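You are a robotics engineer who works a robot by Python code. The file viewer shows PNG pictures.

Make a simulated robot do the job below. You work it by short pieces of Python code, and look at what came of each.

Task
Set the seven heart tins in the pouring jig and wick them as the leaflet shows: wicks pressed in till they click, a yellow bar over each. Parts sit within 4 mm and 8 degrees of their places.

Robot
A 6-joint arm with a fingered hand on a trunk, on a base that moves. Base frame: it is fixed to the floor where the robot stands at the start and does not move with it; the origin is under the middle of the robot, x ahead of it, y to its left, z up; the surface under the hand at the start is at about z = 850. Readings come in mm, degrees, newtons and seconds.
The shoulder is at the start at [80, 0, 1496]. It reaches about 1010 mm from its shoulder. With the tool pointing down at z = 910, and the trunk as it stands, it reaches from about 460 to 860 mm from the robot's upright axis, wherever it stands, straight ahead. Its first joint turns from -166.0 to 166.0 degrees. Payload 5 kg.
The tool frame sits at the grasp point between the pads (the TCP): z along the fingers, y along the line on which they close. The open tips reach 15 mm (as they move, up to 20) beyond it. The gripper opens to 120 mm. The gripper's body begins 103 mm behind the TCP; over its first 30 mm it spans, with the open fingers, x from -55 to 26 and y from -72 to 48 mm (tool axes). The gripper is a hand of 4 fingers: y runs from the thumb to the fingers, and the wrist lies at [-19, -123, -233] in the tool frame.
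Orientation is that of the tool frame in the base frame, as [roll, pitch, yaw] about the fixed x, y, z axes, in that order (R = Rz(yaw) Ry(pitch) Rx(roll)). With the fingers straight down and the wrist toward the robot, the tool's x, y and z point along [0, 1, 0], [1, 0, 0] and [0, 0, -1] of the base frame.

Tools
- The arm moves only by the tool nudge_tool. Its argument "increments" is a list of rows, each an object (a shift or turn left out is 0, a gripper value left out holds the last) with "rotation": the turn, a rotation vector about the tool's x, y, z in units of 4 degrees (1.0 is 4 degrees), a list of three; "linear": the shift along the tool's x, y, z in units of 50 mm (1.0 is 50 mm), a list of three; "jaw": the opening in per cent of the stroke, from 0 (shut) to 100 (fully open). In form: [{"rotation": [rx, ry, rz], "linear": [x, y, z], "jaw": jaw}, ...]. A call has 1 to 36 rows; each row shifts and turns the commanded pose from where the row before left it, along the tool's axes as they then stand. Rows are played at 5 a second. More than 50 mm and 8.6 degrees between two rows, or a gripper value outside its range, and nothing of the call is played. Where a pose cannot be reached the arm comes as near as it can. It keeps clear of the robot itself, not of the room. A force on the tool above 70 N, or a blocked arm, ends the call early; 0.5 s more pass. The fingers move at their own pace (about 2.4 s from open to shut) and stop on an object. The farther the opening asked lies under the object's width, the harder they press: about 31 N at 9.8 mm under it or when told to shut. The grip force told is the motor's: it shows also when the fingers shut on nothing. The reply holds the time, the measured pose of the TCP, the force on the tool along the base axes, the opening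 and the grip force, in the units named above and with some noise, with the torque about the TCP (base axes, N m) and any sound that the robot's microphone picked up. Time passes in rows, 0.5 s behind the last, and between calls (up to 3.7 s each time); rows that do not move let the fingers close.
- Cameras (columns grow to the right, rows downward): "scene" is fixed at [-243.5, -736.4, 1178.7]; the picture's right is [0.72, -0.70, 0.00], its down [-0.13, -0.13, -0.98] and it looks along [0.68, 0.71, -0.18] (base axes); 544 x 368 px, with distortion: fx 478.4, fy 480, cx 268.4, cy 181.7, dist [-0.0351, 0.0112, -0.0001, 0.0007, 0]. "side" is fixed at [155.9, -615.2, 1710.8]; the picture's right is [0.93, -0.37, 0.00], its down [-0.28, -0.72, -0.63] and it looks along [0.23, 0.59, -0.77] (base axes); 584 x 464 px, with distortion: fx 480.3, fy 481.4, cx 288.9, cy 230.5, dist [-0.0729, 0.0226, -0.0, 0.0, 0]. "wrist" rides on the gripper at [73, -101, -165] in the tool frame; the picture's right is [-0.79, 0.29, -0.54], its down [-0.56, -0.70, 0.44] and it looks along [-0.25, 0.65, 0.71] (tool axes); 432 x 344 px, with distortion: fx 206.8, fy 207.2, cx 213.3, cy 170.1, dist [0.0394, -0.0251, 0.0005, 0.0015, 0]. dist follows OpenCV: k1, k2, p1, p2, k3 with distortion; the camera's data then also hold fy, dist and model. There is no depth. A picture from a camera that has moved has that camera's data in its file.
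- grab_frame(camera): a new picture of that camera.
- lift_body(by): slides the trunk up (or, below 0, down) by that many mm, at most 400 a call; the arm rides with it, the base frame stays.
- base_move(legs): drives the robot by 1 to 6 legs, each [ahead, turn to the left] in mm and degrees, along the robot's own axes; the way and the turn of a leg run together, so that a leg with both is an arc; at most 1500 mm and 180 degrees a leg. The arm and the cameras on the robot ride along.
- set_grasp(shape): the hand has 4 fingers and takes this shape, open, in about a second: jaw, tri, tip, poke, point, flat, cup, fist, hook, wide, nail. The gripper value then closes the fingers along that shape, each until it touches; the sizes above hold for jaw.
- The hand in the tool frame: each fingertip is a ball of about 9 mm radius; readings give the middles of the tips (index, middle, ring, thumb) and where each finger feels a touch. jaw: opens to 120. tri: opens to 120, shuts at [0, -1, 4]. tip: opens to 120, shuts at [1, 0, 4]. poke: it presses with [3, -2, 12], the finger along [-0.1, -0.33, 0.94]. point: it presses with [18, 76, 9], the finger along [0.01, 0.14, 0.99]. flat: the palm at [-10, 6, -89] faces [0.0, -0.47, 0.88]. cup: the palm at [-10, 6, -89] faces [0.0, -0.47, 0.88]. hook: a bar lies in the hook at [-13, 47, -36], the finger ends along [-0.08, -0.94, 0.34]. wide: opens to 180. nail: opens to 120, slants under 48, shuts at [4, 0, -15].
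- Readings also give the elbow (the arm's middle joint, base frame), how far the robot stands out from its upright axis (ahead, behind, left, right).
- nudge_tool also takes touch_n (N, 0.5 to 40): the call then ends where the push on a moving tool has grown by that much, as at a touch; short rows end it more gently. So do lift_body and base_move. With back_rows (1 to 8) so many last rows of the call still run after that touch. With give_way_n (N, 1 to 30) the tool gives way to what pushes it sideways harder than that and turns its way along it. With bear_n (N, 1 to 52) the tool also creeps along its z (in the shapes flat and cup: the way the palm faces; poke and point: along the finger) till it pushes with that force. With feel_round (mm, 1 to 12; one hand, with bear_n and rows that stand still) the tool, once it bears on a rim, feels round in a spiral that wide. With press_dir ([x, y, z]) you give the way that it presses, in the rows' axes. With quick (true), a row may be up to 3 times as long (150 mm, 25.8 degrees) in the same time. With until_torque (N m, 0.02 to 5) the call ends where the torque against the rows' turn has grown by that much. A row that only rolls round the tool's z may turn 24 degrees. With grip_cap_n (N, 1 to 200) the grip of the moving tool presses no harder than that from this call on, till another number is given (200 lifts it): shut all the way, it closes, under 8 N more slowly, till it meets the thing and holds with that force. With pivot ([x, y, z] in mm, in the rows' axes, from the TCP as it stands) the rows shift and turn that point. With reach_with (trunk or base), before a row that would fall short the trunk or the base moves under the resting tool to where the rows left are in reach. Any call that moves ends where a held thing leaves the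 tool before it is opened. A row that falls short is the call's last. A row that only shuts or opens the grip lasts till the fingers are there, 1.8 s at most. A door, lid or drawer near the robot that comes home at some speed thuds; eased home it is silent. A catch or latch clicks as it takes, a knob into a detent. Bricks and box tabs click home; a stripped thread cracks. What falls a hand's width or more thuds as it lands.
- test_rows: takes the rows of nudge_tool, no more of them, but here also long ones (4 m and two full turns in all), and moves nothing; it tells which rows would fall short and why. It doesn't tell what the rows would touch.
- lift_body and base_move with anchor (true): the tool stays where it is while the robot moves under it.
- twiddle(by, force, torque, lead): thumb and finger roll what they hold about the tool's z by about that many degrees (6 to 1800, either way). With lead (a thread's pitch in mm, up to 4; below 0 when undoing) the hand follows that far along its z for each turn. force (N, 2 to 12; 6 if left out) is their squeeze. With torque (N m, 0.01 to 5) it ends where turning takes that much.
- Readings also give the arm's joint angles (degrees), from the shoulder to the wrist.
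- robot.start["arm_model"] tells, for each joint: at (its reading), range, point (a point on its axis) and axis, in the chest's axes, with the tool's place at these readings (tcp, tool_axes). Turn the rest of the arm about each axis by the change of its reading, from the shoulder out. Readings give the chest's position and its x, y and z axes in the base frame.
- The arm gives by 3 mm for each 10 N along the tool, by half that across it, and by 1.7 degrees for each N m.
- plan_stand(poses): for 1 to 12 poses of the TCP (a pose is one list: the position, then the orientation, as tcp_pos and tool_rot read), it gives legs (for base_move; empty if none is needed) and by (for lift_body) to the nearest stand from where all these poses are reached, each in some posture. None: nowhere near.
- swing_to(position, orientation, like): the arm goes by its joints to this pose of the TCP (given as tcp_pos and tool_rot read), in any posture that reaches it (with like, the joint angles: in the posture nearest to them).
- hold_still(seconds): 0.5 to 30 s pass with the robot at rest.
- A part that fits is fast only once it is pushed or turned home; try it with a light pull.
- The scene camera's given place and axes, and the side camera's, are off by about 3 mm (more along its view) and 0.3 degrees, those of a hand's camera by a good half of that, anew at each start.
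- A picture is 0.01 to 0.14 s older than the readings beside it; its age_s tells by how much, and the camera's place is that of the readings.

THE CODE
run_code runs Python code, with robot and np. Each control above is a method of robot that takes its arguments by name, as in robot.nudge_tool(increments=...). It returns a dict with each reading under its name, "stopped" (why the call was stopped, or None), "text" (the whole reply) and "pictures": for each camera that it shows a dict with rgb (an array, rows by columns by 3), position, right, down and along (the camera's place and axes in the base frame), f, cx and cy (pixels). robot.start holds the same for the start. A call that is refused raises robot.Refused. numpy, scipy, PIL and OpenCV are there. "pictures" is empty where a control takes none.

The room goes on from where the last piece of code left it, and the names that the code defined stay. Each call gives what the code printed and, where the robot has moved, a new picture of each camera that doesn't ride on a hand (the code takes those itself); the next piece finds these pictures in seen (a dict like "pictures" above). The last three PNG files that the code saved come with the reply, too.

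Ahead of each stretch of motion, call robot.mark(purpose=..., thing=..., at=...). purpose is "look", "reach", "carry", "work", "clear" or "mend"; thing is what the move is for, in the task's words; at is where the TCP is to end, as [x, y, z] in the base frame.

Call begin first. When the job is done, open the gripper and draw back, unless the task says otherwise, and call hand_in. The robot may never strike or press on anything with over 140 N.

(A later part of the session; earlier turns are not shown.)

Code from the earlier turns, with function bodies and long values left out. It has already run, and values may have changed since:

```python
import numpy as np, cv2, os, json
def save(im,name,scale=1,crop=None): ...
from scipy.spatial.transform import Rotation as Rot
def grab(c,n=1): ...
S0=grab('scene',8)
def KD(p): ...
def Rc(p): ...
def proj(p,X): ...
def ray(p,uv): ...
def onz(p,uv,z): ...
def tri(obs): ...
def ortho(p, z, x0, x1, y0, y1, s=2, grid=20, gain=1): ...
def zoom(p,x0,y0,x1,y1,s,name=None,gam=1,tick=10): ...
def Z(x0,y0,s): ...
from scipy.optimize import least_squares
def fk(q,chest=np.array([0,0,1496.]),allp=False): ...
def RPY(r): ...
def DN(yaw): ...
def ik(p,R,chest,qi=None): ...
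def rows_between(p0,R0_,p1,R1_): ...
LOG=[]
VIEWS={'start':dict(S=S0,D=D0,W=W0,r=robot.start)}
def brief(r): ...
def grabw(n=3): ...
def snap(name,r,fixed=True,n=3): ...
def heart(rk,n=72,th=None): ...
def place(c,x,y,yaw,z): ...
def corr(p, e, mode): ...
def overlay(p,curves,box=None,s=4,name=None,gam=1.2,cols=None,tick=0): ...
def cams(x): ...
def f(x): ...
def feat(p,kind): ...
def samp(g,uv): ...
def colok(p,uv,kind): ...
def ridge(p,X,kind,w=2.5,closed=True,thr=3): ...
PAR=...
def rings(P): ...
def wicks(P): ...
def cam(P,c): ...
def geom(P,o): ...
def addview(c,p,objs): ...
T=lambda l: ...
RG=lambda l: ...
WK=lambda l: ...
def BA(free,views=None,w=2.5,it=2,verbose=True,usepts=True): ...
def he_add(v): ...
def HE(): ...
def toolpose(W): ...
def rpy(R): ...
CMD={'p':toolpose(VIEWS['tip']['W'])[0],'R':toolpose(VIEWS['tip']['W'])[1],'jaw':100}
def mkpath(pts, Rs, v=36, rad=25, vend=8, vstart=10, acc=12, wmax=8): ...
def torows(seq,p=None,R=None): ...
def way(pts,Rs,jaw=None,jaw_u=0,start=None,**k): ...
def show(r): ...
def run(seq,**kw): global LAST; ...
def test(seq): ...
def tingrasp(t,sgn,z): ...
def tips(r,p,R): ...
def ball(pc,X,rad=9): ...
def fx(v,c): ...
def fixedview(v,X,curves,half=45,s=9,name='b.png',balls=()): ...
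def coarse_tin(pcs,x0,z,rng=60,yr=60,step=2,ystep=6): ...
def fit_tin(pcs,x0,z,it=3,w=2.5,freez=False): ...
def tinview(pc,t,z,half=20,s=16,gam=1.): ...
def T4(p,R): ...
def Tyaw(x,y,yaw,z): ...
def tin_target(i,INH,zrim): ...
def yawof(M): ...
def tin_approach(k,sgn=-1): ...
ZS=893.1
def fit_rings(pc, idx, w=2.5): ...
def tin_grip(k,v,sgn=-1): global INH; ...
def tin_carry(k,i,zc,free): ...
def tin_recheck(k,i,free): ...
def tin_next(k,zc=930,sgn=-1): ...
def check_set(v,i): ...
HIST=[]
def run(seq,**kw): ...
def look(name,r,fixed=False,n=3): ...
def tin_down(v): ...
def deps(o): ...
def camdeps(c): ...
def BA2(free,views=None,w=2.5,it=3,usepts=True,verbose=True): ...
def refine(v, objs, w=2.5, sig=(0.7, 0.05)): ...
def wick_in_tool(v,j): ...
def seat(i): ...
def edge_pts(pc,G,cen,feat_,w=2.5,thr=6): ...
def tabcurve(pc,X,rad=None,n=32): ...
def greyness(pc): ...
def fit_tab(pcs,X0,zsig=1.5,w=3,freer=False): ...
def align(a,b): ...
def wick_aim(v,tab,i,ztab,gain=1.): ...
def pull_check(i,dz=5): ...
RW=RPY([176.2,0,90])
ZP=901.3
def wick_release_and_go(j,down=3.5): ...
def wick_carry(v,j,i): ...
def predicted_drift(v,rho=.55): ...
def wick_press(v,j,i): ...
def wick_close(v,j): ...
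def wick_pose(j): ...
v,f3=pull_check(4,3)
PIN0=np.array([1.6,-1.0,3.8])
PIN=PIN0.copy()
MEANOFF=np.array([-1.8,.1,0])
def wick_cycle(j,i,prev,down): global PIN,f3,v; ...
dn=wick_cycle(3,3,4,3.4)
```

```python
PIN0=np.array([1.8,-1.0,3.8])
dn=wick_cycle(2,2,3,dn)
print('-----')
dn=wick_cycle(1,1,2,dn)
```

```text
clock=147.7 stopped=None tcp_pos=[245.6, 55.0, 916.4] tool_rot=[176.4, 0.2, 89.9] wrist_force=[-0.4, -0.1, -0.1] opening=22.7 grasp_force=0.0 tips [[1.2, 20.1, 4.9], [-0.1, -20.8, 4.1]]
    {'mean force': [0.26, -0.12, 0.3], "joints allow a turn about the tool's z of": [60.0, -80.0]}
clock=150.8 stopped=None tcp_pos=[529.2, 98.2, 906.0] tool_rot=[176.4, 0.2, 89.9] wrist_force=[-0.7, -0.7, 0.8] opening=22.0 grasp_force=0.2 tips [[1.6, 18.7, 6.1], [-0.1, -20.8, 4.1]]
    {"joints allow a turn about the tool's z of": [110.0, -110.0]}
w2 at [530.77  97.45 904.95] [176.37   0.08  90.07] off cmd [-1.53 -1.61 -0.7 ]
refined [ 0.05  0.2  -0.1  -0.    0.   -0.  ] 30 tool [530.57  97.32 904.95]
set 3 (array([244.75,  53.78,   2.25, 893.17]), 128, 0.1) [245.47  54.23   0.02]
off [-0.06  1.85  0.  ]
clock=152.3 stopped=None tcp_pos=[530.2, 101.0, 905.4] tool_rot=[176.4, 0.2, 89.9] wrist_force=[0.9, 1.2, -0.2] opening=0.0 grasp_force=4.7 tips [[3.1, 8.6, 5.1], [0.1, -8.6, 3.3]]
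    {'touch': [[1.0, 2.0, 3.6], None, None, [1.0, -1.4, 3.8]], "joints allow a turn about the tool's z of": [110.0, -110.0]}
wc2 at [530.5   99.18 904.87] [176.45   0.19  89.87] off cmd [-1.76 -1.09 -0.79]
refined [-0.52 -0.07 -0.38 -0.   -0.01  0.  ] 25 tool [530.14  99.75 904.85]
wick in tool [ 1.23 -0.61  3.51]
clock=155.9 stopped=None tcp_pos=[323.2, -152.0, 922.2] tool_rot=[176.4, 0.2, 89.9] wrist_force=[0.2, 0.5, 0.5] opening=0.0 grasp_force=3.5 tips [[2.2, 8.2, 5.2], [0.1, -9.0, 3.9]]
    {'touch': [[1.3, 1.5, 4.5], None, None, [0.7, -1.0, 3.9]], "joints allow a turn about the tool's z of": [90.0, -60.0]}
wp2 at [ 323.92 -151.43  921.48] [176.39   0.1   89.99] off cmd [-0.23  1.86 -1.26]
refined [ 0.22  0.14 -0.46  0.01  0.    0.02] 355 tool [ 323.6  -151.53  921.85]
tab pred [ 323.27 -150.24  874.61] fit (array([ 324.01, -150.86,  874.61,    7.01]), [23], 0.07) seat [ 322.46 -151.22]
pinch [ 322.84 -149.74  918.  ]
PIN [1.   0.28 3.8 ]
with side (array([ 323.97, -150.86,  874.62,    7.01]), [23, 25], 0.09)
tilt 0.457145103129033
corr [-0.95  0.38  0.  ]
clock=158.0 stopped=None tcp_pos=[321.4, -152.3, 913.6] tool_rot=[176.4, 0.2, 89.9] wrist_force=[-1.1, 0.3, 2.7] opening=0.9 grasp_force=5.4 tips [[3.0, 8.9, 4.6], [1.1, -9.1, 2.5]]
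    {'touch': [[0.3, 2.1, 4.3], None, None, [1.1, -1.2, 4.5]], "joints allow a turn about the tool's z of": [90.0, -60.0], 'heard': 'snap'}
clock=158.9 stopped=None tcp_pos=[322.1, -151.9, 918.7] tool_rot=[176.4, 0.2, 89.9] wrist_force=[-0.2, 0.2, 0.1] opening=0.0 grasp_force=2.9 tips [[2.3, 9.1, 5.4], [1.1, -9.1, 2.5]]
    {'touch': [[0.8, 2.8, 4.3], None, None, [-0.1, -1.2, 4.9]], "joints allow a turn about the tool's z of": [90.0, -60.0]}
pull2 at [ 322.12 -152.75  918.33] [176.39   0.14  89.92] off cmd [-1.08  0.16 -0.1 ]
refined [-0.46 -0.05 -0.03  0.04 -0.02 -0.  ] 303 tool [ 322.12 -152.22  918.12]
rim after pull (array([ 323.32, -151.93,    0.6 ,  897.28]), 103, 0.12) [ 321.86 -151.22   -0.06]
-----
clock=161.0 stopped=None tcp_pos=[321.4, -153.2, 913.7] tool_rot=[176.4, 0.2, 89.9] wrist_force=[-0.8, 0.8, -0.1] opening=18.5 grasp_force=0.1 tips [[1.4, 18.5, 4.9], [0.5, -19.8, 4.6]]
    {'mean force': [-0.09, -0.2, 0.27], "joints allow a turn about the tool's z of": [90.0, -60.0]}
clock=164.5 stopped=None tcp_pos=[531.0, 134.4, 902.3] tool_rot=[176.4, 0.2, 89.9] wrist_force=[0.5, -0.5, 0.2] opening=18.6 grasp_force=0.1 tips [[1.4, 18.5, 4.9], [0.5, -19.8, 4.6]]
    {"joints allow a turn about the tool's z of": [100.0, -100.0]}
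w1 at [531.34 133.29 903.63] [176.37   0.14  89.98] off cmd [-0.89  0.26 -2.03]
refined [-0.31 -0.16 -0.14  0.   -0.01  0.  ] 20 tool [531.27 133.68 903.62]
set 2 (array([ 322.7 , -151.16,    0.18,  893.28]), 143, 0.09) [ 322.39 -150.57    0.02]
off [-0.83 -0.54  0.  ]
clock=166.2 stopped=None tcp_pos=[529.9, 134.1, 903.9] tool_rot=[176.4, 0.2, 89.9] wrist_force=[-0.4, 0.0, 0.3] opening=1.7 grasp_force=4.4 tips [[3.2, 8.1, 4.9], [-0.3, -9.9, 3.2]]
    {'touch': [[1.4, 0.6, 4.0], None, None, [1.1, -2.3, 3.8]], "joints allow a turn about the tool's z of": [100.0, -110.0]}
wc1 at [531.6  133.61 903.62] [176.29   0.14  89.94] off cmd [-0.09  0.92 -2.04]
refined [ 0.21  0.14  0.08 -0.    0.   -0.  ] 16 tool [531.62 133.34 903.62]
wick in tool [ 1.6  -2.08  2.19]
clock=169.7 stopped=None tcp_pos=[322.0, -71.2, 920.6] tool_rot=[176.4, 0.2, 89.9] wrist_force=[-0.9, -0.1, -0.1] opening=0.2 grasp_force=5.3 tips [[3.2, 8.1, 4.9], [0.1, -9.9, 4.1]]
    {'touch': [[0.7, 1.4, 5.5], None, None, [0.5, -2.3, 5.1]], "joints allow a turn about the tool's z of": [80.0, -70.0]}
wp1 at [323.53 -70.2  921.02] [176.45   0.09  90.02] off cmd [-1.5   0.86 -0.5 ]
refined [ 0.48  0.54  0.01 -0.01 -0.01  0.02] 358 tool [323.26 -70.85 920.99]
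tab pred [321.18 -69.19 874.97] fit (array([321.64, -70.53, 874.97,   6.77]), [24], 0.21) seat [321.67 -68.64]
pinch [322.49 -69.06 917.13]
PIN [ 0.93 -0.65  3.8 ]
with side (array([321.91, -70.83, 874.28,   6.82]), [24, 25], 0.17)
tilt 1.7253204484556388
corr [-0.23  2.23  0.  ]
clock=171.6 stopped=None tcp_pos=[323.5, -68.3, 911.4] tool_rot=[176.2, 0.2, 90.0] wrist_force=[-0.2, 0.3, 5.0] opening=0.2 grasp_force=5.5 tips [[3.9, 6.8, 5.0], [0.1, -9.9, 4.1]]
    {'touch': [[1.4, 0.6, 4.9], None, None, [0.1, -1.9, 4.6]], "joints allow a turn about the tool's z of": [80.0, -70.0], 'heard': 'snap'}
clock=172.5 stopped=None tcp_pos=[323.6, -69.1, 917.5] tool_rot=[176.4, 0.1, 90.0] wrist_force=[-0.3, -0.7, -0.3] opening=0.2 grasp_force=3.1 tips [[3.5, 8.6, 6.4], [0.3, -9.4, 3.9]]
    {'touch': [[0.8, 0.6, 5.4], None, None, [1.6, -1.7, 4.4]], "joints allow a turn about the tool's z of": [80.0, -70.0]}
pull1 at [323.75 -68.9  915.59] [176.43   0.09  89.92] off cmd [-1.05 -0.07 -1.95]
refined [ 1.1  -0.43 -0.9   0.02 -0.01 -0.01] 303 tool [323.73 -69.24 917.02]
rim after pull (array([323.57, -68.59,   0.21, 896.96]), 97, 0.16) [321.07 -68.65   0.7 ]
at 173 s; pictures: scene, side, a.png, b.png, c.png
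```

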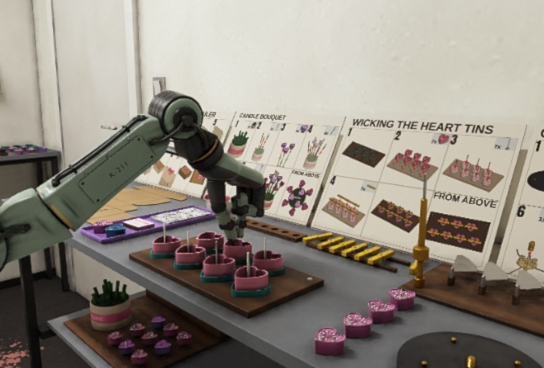

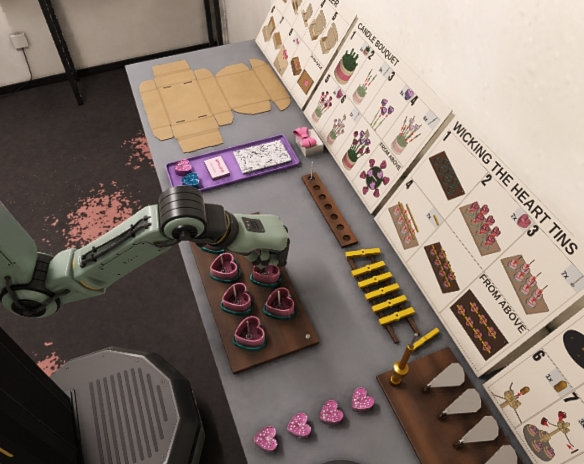

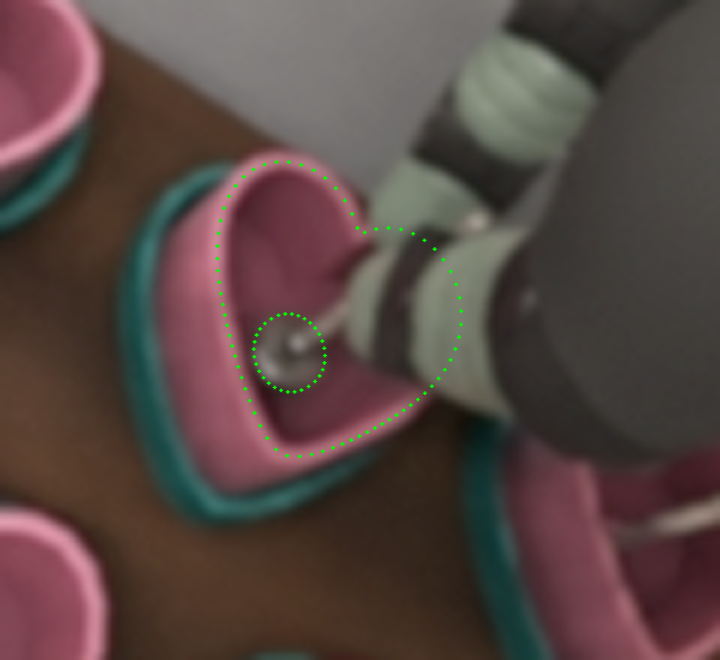

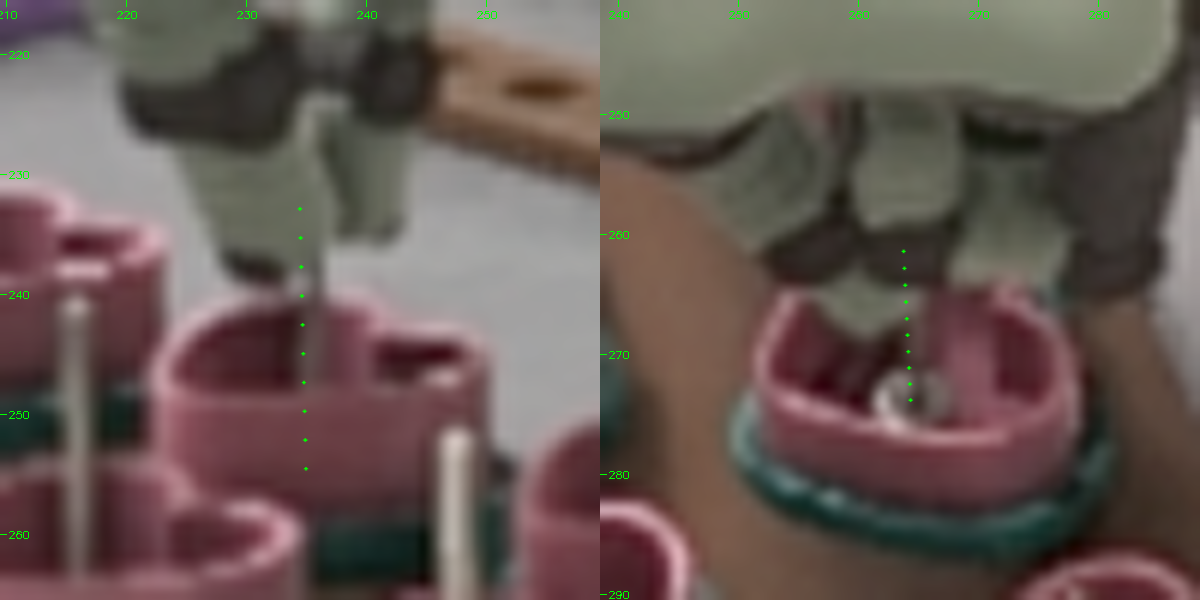

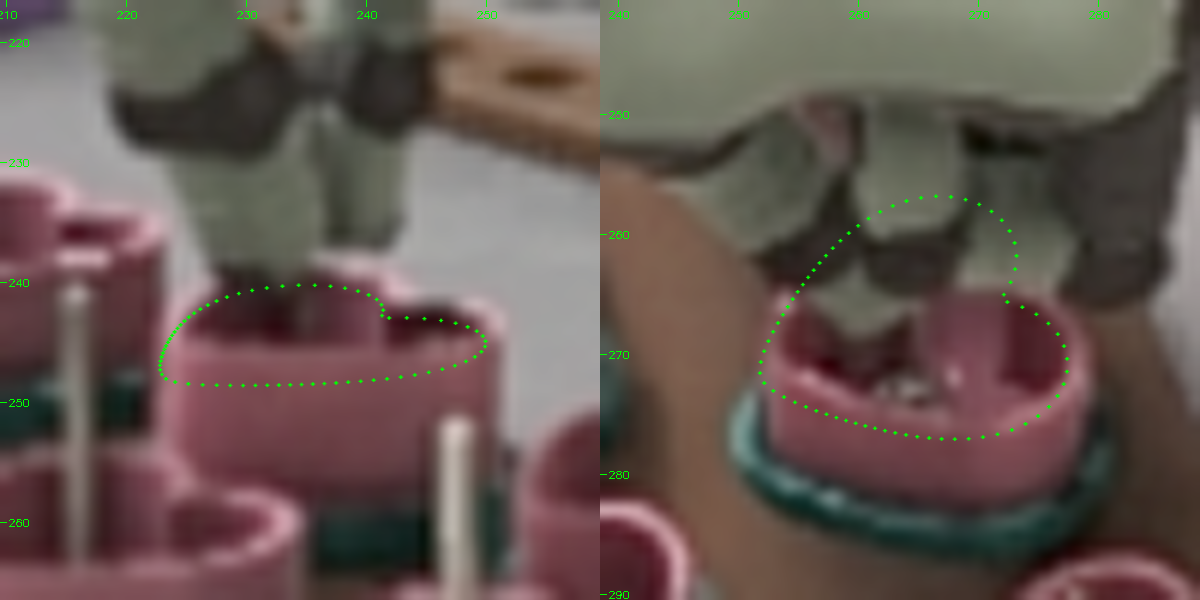

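```python
dn=wick_cycle(0,0,1,dn); print(dn)
```

```text
clock=174.5 stopped=None tcp_pos=[323.1, -68.2, 912.1] tool_rot=[176.4, 0.1, 90.0] wrist_force=[0.1, 0.1, 0.2] opening=23.7 grasp_force=0.0 tips [[1.0, 20.1, 5.2], [0.2, -21.1, 2.8]]
    {'mean force': [-0.2, -0.09, 0.56], "joints allow a turn about the tool's z of": [80.0, -70.0]}
clock=177.7 stopped=None tcp_pos=[529.4, 168.1, 903.5] tool_rot=[176.5, 0.0, 90.0] wrist_force=[-0.1, 1.5, 0.0] opening=23.8 grasp_force=0.0 tips [[1.0, 20.1, 5.2], [0.2, -21.1, 2.8]]
    {"joints allow a turn about the tool's z of": [90.0, -110.0]}
w0 at [530.37 167.6  903.05] [176.46   0.1   89.94] off cmd [-1.79  0.6  -2.61]
refined [ 0.06  0.1  -0.02 -0.    0.   -0.  ] 10 tool [530.29 167.49 903.05]
set 1 (array([323.04, -69.04,   0.67, 893.45]), 139, 0.09) [322.36 -68.64   0.02]
off [ 0.08 -0.38  0.  ]
clock=180.0 stopped=None tcp_pos=[531.1, 167.2, 904.3] tool_rot=[176.3, 0.2, 89.9] wrist_force=[0.5, 0.4, -0.5] opening=1.3 grasp_force=5.2 tips [[3.4, 8.3, 5.6], [0.3, -8.9, 2.7]]
    {'touch': [[4.2, 1.5, 3.7], None, None, [3.1, -1.3, 5.0]], "joints allow a turn about the tool's z of": [90.0, -100.0]}
wc0 at [531.   166.62 903.73] [176.29   0.13  89.97] off cmd [-1.22 -0.14 -1.93]
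refined [ 0.42  0.66 -0.12 -0.01  0.01 -0.  ] 6 tool [530.54 165.9  903.73]
wick in tool [ 3.01 -1.09  2.36]
clock=183.2 stopped=None tcp_pos=[321.3, 9.2, 921.4] tool_rot=[176.3, 0.2, 89.9] wrist_force=[0.5, 0.1, 0.5] opening=0.2 grasp_force=3.4 tips [[2.7, 8.8, 6.0], [0.3, -8.9, 2.7]]
    {'touch': [[3.7, 0.8, 5.6], None, None, [3.0, -1.0, 4.2]], "joints allow a turn about the tool's z of": [70.0, -80.0]}
wp0 at [320.64   9.1  922.73] [176.47   0.19  89.99] off cmd [-3.84 -1.03  1.11]
refined [-0.06 -0.15  1.04  0.02 -0.05  0.06] 316 tool [321.42   9.19 921.96]
tab pred [320.35  12.22 875.84] fit (array([319.23,  11.95, 875.84,   6.62]), [25], 0.25) seat [322.12  13.95]
pinch [320.66  10.98 918.11]
PIN [3.5 0.  3.8]
with side (array([320.08,  11.48, 874.64,   6.73]), [25, 24], 0.29)
tilt 3.4254094912661817
corr [-0.32  0.74 -0.  ]
clock=185.3 stopped=None tcp_pos=[322.9, 10.9, 907.8] tool_rot=[173.1, -0.9, 90.0] wrist_force=[0.0, 0.3, 1.0] opening=0.2 grasp_force=4.6 tips [[3.1, 4.9, 4.7], [-0.5, -6.0, 3.0]]
    {"joints allow a turn about the tool's z of": [80.0, -80.0], 'heard': 'snap'}
clock=186.0 stopped=stopped in row 1: the held thing left the tool; the commanded pose is now the measured one tcp_pos=[323.1, 11.1, 907.8] tool_rot=[173.1, -0.9, 90.0] wrist_force=[0.2, -1.1, 0.6] opening=0.2 grasp_force=5.2 tips [[3.1, 4.9, 4.7], [-1.2, -5.6, 3.7]]
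    {"joints allow a turn about the tool's z of": [80.0, -80.0], 'stopped in row 1': 'the held thing left the tool; the commanded pose is now the measured one'}
pull0 at [324.33   9.69 907.66] [172.97  -0.93  90.03] off cmd [ 0.16 -1.18 -8.42]
refined [-0.67 -0.55 -0.94 -0.01 -0.03  0.03] 259 tool [323.79  10.83 908.1 ]
rim after pull (array([320.22,  17.58,  14.66, 899.43]), 58, 0.27) [321.52  13.94   0.88]
7.027907239171964
at 186 s; pictures: scene, side, a.png, b.png, c.png
```

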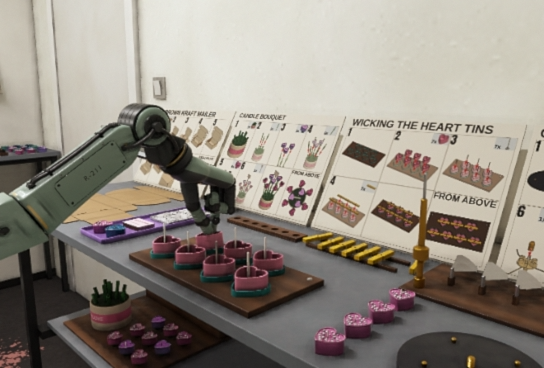

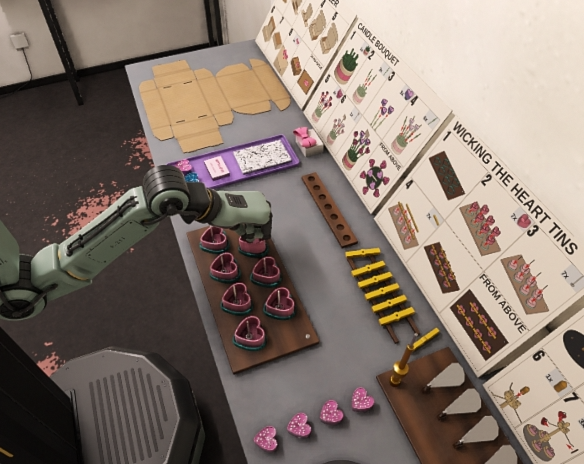

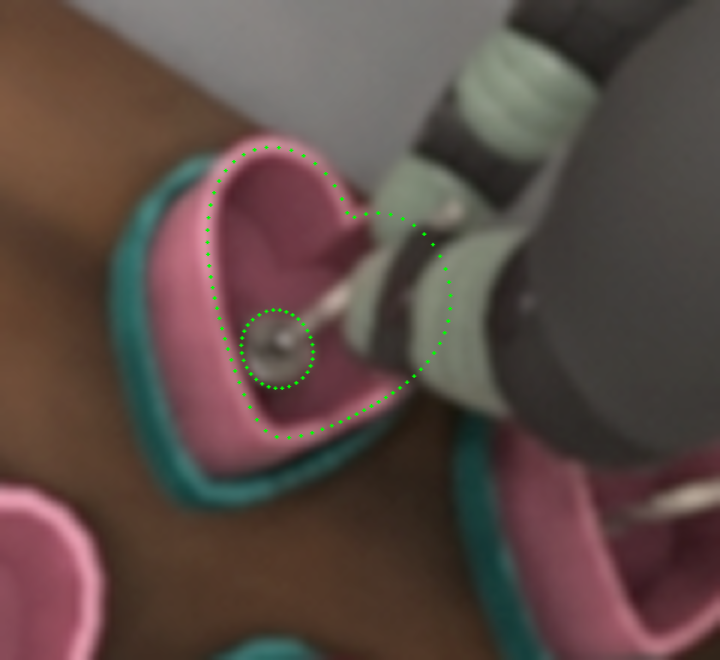

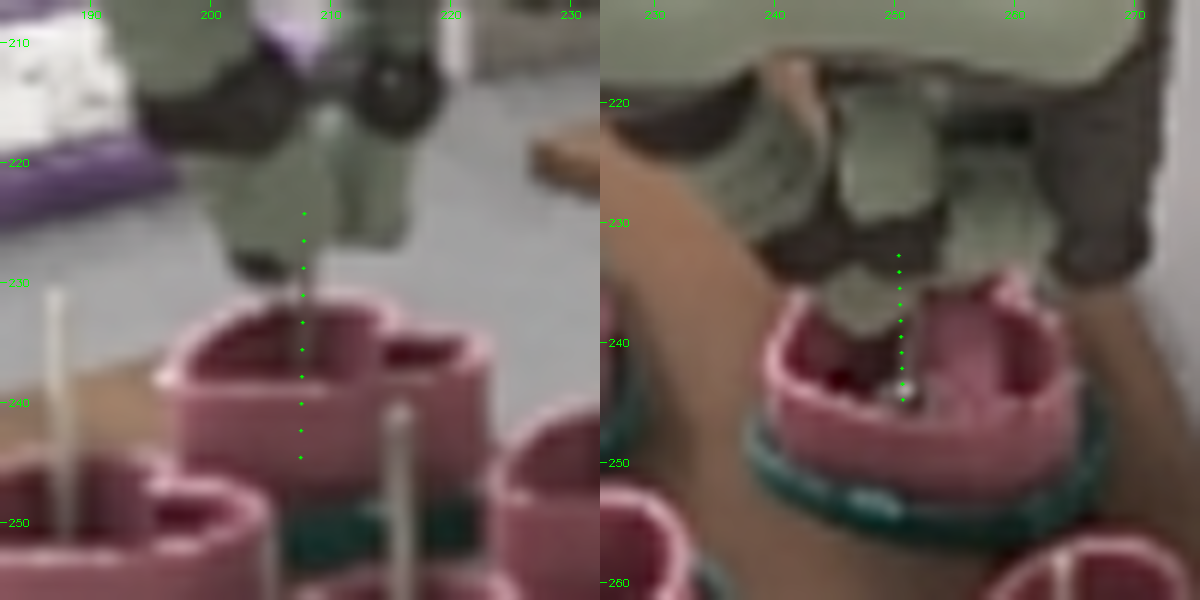

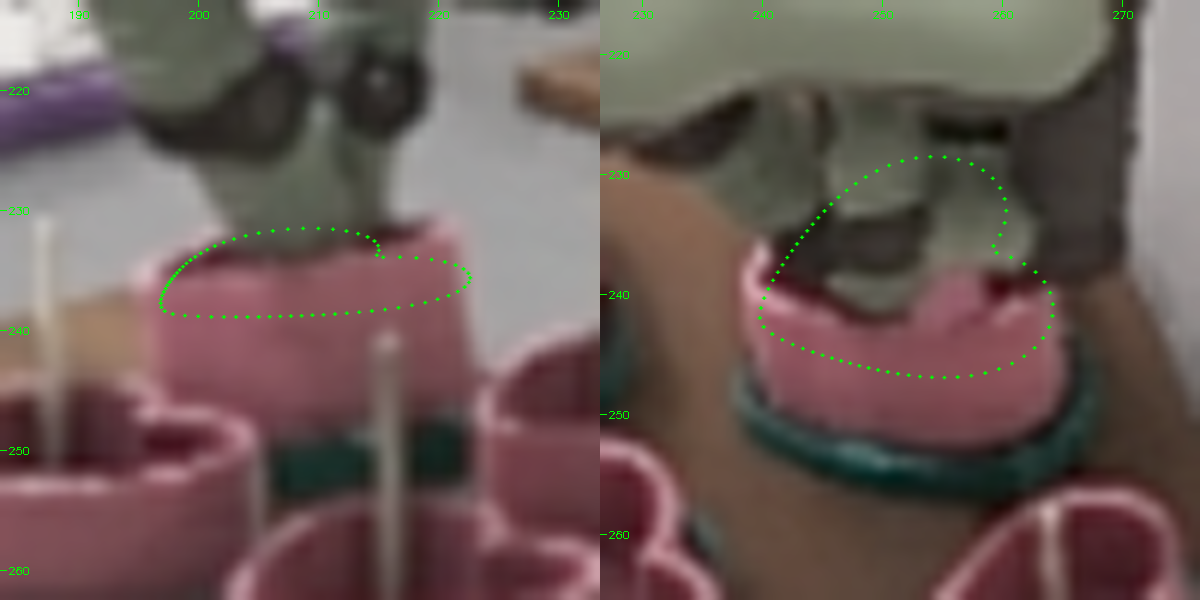

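```python
v=look('slip',LAST,True); zoom(v['W'],140,160,270,290,9,'a.png',gam=1.4)
fixedview(v,v['p']-[0,0,15],[],half=25,s=14,name='b.png')
print(LOG[-2]); print(HIST[-2]['seq'][-1][0])
```

```text
slip at [324.31   9.71 907.66] [172.98  -0.93  90.03] off cmd [ 0.14 -1.16 -8.42]
{'stopped': None, 'text': "clock: 185.3\ntcp_pos: [322.9, 10.9, 907.8]\ntool_rot: [173.1, -0.9, 90.0]\nwrist_force: [0.0, 0.3, 1.0]\nft_torque: [-0.02, -0.04, 0.0]\nopening: 0.2\ngrasp_force: 4.6\nshape: tip\nfingertips: [[3.1, 4.9, 4.7], [-12.4, -2.7, -67.6], [-32.9, -6.7, -75.3], [-0.5, -6.0, 3.0]]\njoint angles: [2.2, -5.8, 0.0, 127.8, 2.3, -78.1, -1.4]\nelbow: [-134.7, 0.6, 977.4]\njoints allow a turn about the tool's z of: [80.0, -80.0]\ntrunk travel left (down, up): [-665.0, 175.0]\nrobot x, y, heading: [-211.7, 0.4, -0.1]\nstands out: [575.0, 296.0, 338.0, 338.0]\nchest position: [-211.8, -1.4, 1386.3]\nchest axes: [[1.0, -0.0014, 0.0], [0.0014, 1.0, 0.0001], [0.0, -0.0001, 1.0]]\nheard: snap", 'clock': 185.3, 'tcp_pos': [322.9, 10.9, 907.8], 'tool_rot': [173.1, -0.9, 90.0], 'wrist_force': [0.0, 0.3, 1.0], 'ft_torque': [-0.02, -0.04, 0.0], 'opening': 0.2, 'grasp_force': 4.6, 'shape': 'tip', 'fingertips': [[3.1, 4.9, 4.7], [-12.4, -2.7, -67.6], [-32.9, -6.7, -75.3], [-0.5, -6.0, 3.0]], 'joint angles': [2.2, -5.8, 0.0, 127.8, 2.3, -78.1, -1.4], 'elbow': [-134.7, 0.6, 977.4], "joints allow a turn about the tool's z of": [80.0, -80.0], 'trunk travel left (down, up)': [-665.0, 175.0], 'robot x, y, heading': [-211.7, 0.4, -0.1], 'stands out': [575.0, 296.0, 338.0, 338.0], 'chest position': [-211.8, -1.4, 1386.3], 'chest axes': [[1.0, -0.0014, 0.0], [0.0014, 1.0, 0.0001], [0.0, -0.0001, 1.0]], 'heard': 'snap'}
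[324.16  10.87 909.08]
at 186 s; pictures: a.png, b.png
```

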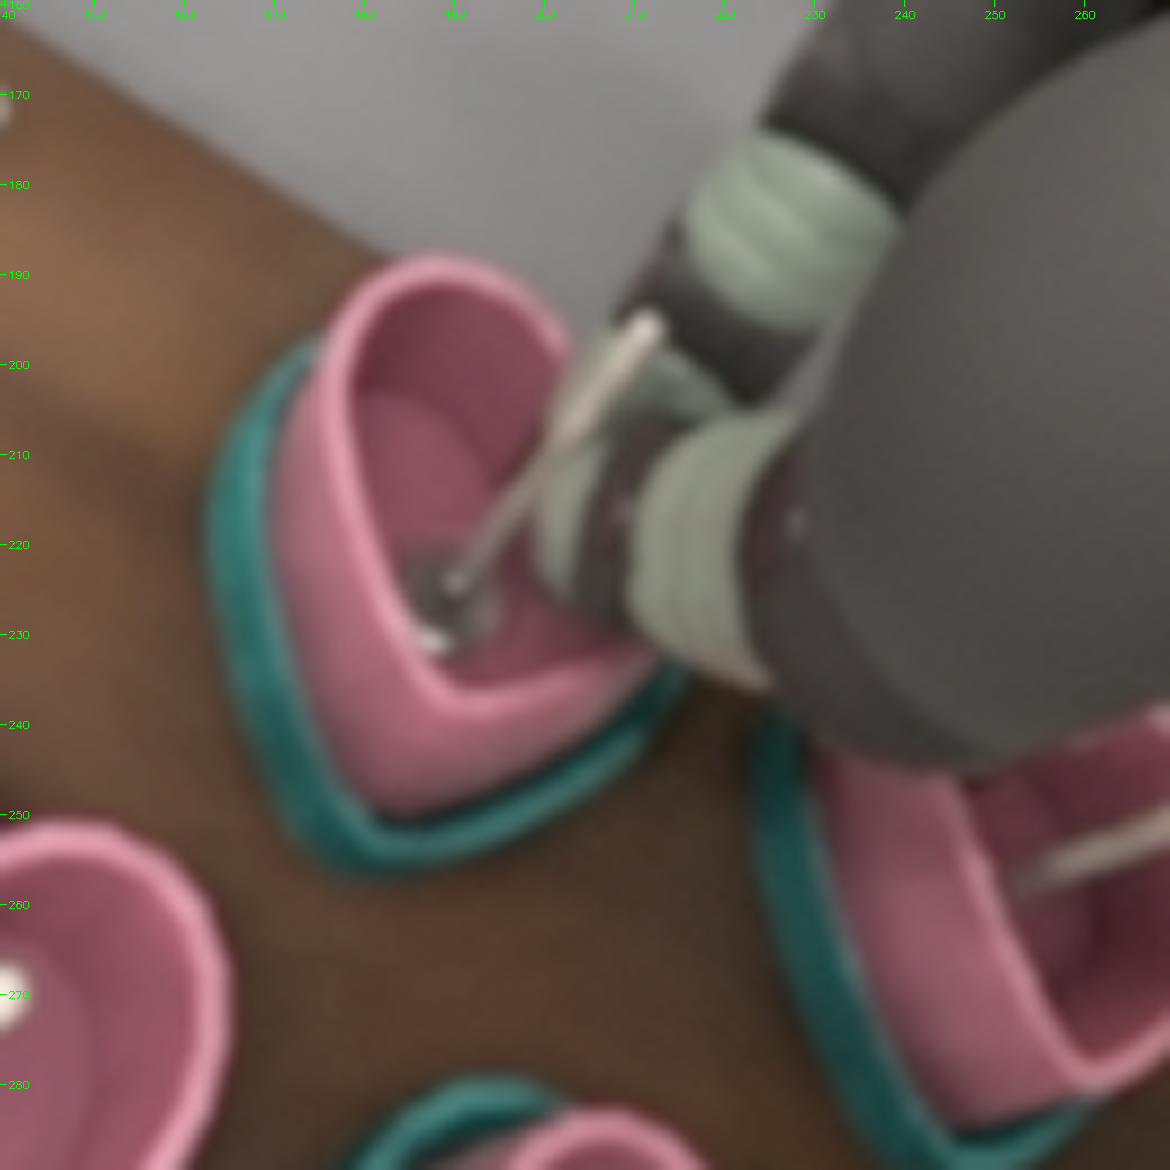

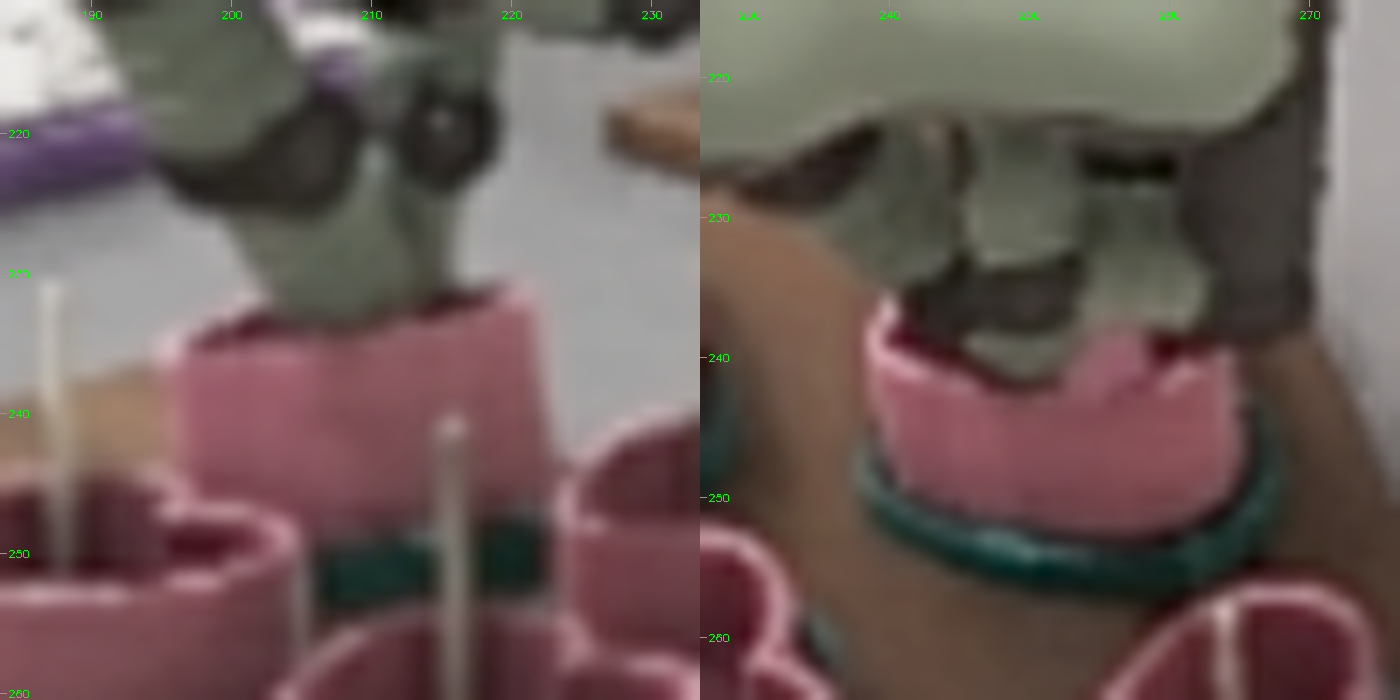

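```python
CMD['p']=np.array([323.5,10.9,908.]); CMD['R']=v['R'].copy()
robot.mark(purpose='mend',thing='heart tin',at=[323.5,11,917])
p0_=CMD['p'].copy()
r=run([(p0_+[0,0,3],CMD['R'],None),(p0_+[0,0,6],CMD['R'],3),(p0_+[0,0,8],CMD['R'],8),(p0_+[0,0,9],CMD['R'],17)])
v=look('mend0',r,True); v=refine(v,[('set',k) for k in range(1,7)])
print(fit_tin([v['cw'],fx(v,'S')],rings(PAR)[0],ZS,freez=True))
overlay(v['cw'],[geom(PAR,('set',0))],(140,160,270,290),8,'a.png',gam=1.4)
fixedview(v,v['p']-[0,0,20],[geom(PAR,('set',0))],half=25,s=14,name='b.png')
```

```text
clock=187.2 stopped=None tcp_pos=[323.6, 10.8, 916.6] tool_rot=[173.0, -0.9, 90.0] wrist_force=[-0.4, 0.0, 0.5] opening=17.6 grasp_force=0.0 tips [[0.4, 18.7, 5.5], [0.3, -19.8, 4.1]]
    {"joints allow a turn about the tool's z of": [80.0, -80.0]}
mend0 at [324.6   10.99 917.32] [172.9   -0.92  90.03] off cmd [1.1  0.09 0.32]
refined [ 0.53  0.6   0.05 -0.02 -0.02  0.03] 243 tool [324.28  10.24 917.19]
(array([322.69,  14.24,  -0.79, 893.23]), 102, 0.11)
at 187 s; pictures: scene, side, a.png, b.png
```

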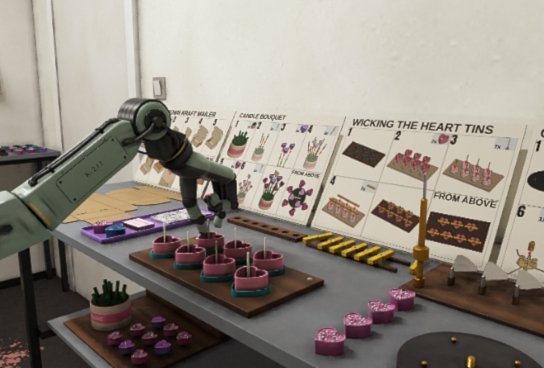

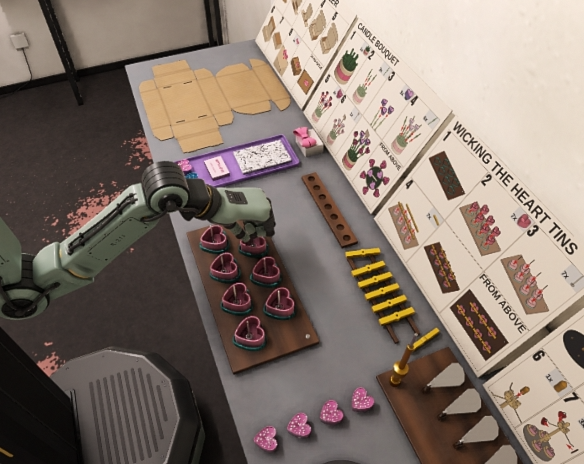

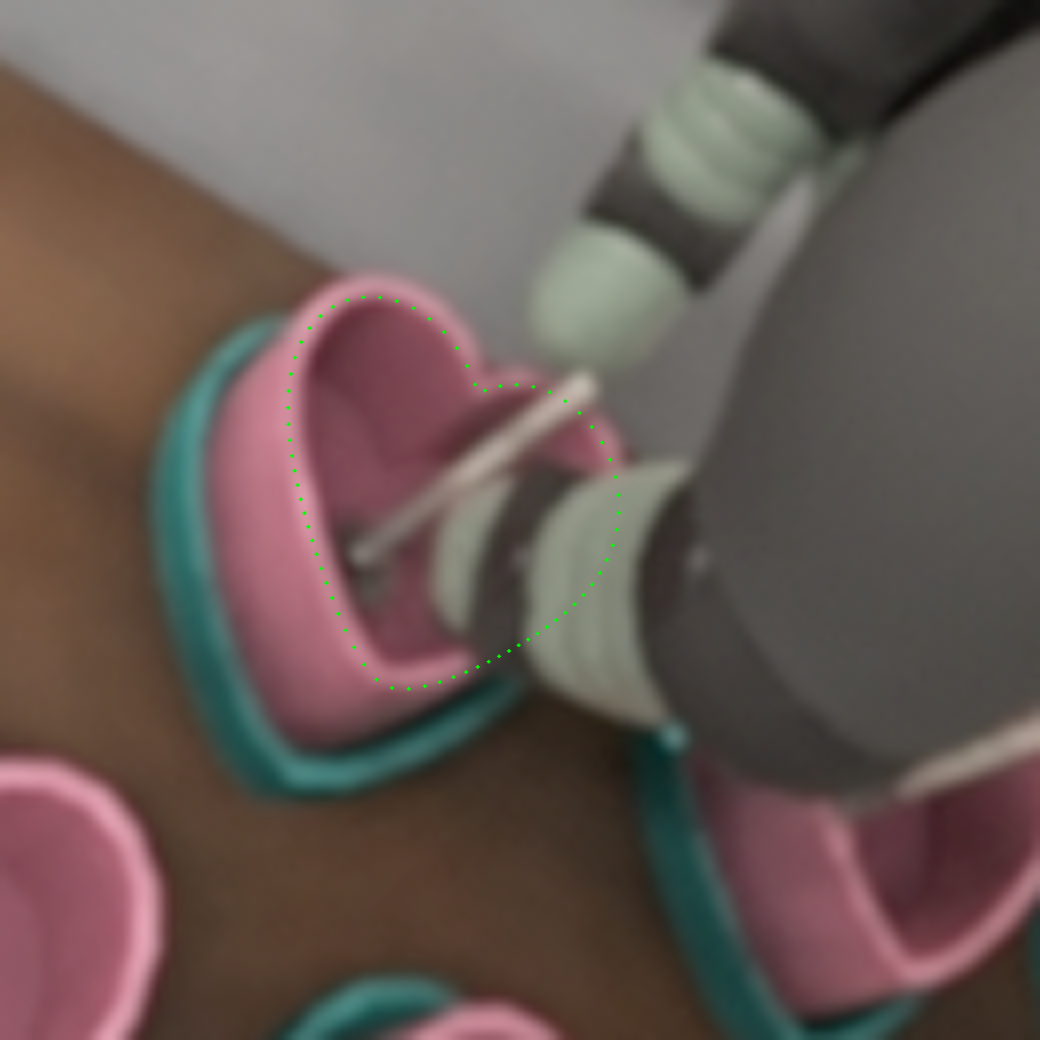

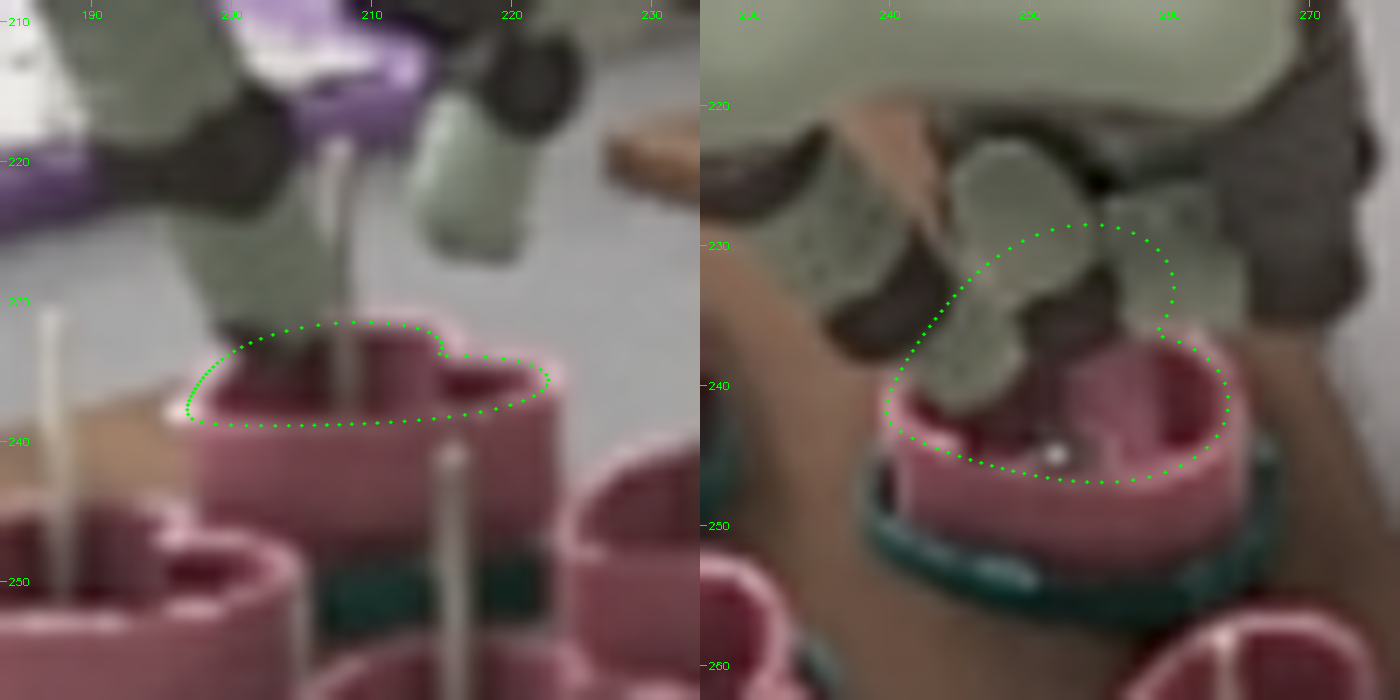

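```python
PAR['set0']=np.array([322.69,14.24,-.79])
DIM=np.array([77.,12.5,8.])
def yel(pc):
    f=pc['f32']; return np.clip((np.minimum(f[...,0]*.8,f[...,1])-f[...,2])/(f[...,1]+25),-.2,1)*100
def barM(x): return T4(x[:3],Rot.from_euler('xyz',x[3:6],degrees=True).as_matrix())
def bar_edges(dim):
    L,W,t=np.array(dim)/2; E=[]
    xs=np.r_[np.linspace(-L+2,-8,12),np.linspace(8,L-2,12)]
    for sy in (-1,1):
        for sz in (-1,1): E.append((np.c_[xs,np.full(24,sy*W),np.full(24,sz*t)],np.array([0,sy,0.]),np.array([0,0,sz*1.]),np.array([1,0,0.])))
    for sx in (-1,1):
        for sz in (-1,1): E.append((np.c_[np.full(6,sx*L),np.linspace(-W+2,W-2,6),np.full(6,sz*t)],np.array([sx,0,0.]),np.array([0,0,sz*1.]),np.array([0,1,0.])))
        for sy in (-1,1): E.append((np.c_[np.full(3,sx*L),np.full(3,sy*W),np.linspace(-t+2,t-2,3)],np.array([sx,0,0.]),np.array([0,sy,0.]),np.array([0,0,1.])))
    return E
def bar_sil(pc,M,dim,sel=None):
    R,p=M[:3,:3],M[:3,3]; E=bar_edges(dim); P=[];N=[];S=[]
    for k,(pts,n1,n2,tg) in enumerate(E):
        X=pts@R.T+p; d_=pc['position']-X.mean(0)
        if (k in sel) if sel is not None else (d_@R@n1)*(d_@R@n2)<0:
            S.append(k);P.append(X)
            if sel is None:
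                u=proj(pc,X); tt=proj(pc,X+R@tg)-u; n=np.c_[tt[:,1],-tt[:,0]]; n/=np.linalg.norm(n,axis=1,keepdims=True)+1e-9
                o=proj(pc,X+R@(n1+n2))-u; N.append(n*np.sign((n*o).sum(1,keepdims=True)))
    return np.vstack(P),(np.vstack(N) if N else None),S
def fall_edge(g,uv,n,w,thr=12):
    ds=np.arange(-w-1.5,w+1.51,.25); pr=samp(g,uv[:,None]+n[:,None]*ds[None,:,None])
    L=(pr[:,3:-9]-pr[:,9:-3]); dd=ds[6:-6]; k=L.argmax(1); ok=(k>0)&(k<len(dd)-1); k=np.clip(k,1,len(dd)-2); i=np.arange(len(k))
    a_,b_,c_=L[i,k-1],L[i,k],L[i,k+1]; off=dd[k]+.125*(a_-c_)/(a_-2*b_+c_-1e-9); H,Wd=g.shape
    ok&=(b_>thr)&(pr[i,k]>28)&(pr[i,k+12]<25)&(uv[:,0]>4)&(uv[:,0]<Wd-5)&(uv[:,1]>4)&(uv[:,1]<H-5)
    return uv+n*off[:,None],ok
def fit_bar(pcs,x0,sig,w=3,it=4,dimfree=False,holes=()):
    x0=np.array(x0,float); x=np.r_[x0,DIM,np.zeros(len(pcs))]; gs=[yel(pc) for pc in pcs]; sig=np.array(sig,float)
    for _ in range(it):
        det=[]
        for pc,g in zip(pcs,gs):
            X,N,S=bar_sil(pc,barM(x),x[6:9]); o,ok=fall_edge(g,proj(pc,X),N,w); det.append((S,o,N,ok))
        def f(y,raw=False):
            r=[(((proj(pc,bar_sil(pc,barM(y),y[6:9],S)[0])-o)*N).sum(1)+y[9+m])[ok] for m,(pc,(S,o,N,ok)) in enumerate(zip(pcs,det))]
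            if raw: return r
            r=np.concatenate(r)/.3; r=np.sign(r)*np.sqrt(np.log1p(r*r))*.7
            hs=[(proj(pc,(barM(y)@[0,0,y[8]/2,1])[:3])-u)/.25 for pc,u in holes]
            return np.concatenate([r,(y[:6]-x0)/sig,(y[6:9]-DIM)/(2 if dimfree else .02),y[9:]/.3]+hs)
        s=least_squares(f,x); x=s.x; w=max(1.5,w*.7)
    rr=f(x,True); info=[(len(r),round(float(np.median(np.abs(r))),2) if len(r) else None) for r in rr]
    return (x if dimfree else x[:6]),info
def bar_wire(x,dim=None):
    M=barM(x); dim=DIM if dim is None else dim
    return np.vstack([e[0] for e in bar_edges(dim)]+[[[0,0,dim[2]/2]]])@M[:3,:3].T+M[:3,3]
pcs=[cam(PAR,'W6'),cam(PAR,'W7'),cam(PAR,'D'),cam(PAR,'W3')]
BARS=[[543.6,-88.6,864.7,0,0,-14]]+[[535.6,-130.9-31*k,864.7,0,0,0] for k in range(5)]
for k in (1,2,3):
    x,info=fit_bar(pcs,BARS[k],[2,2,2,.01,.01,3],dimfree=True); print(x,info)
xs,info=fit_bar(pcs[:3],[559,-316,860.3,-90,0,9],[3,3,2,3,3,4],w=4); print('stray',xs,info)
overlay(pcs[0],[bar_wire(x[:6],x[6:9]),bar_wire(xs)],(90,90,220,210),10,'a.png');
zoom(S0,340,240,430,285,16,'b.png',gam=1.6)
```

```text
[ 534.76 -131.17  865.54    0.     -0.      0.06   75.51   13.52   11.46    0.04    0.05    0.26   -0.06] [(66, 0.23), (66, 0.21), (63, 0.22), (57, 0.37)]
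[ 534.56 -161.82  866.01    0.      0.     -0.02   75.85   13.55   11.37   -0.04    0.1     0.08    0.05] [(65, 0.21), (65, 0.22), (63, 0.22), (63, 0.26)]
[ 534.57 -192.69  865.74   -0.      0.     -0.13   76.     13.99   11.43   -0.04    0.16   -0.03    0.11] [(66, 0.18), (63, 0.21), (65, 0.24), (65, 0.24)]
stray [ 559.84 -319.07  860.13  -92.18   -2.15   12.11] [(61, 0.21), (54, 0.14), (57, 0.16)]
at 187 s; pictures: a.png, b.png
```

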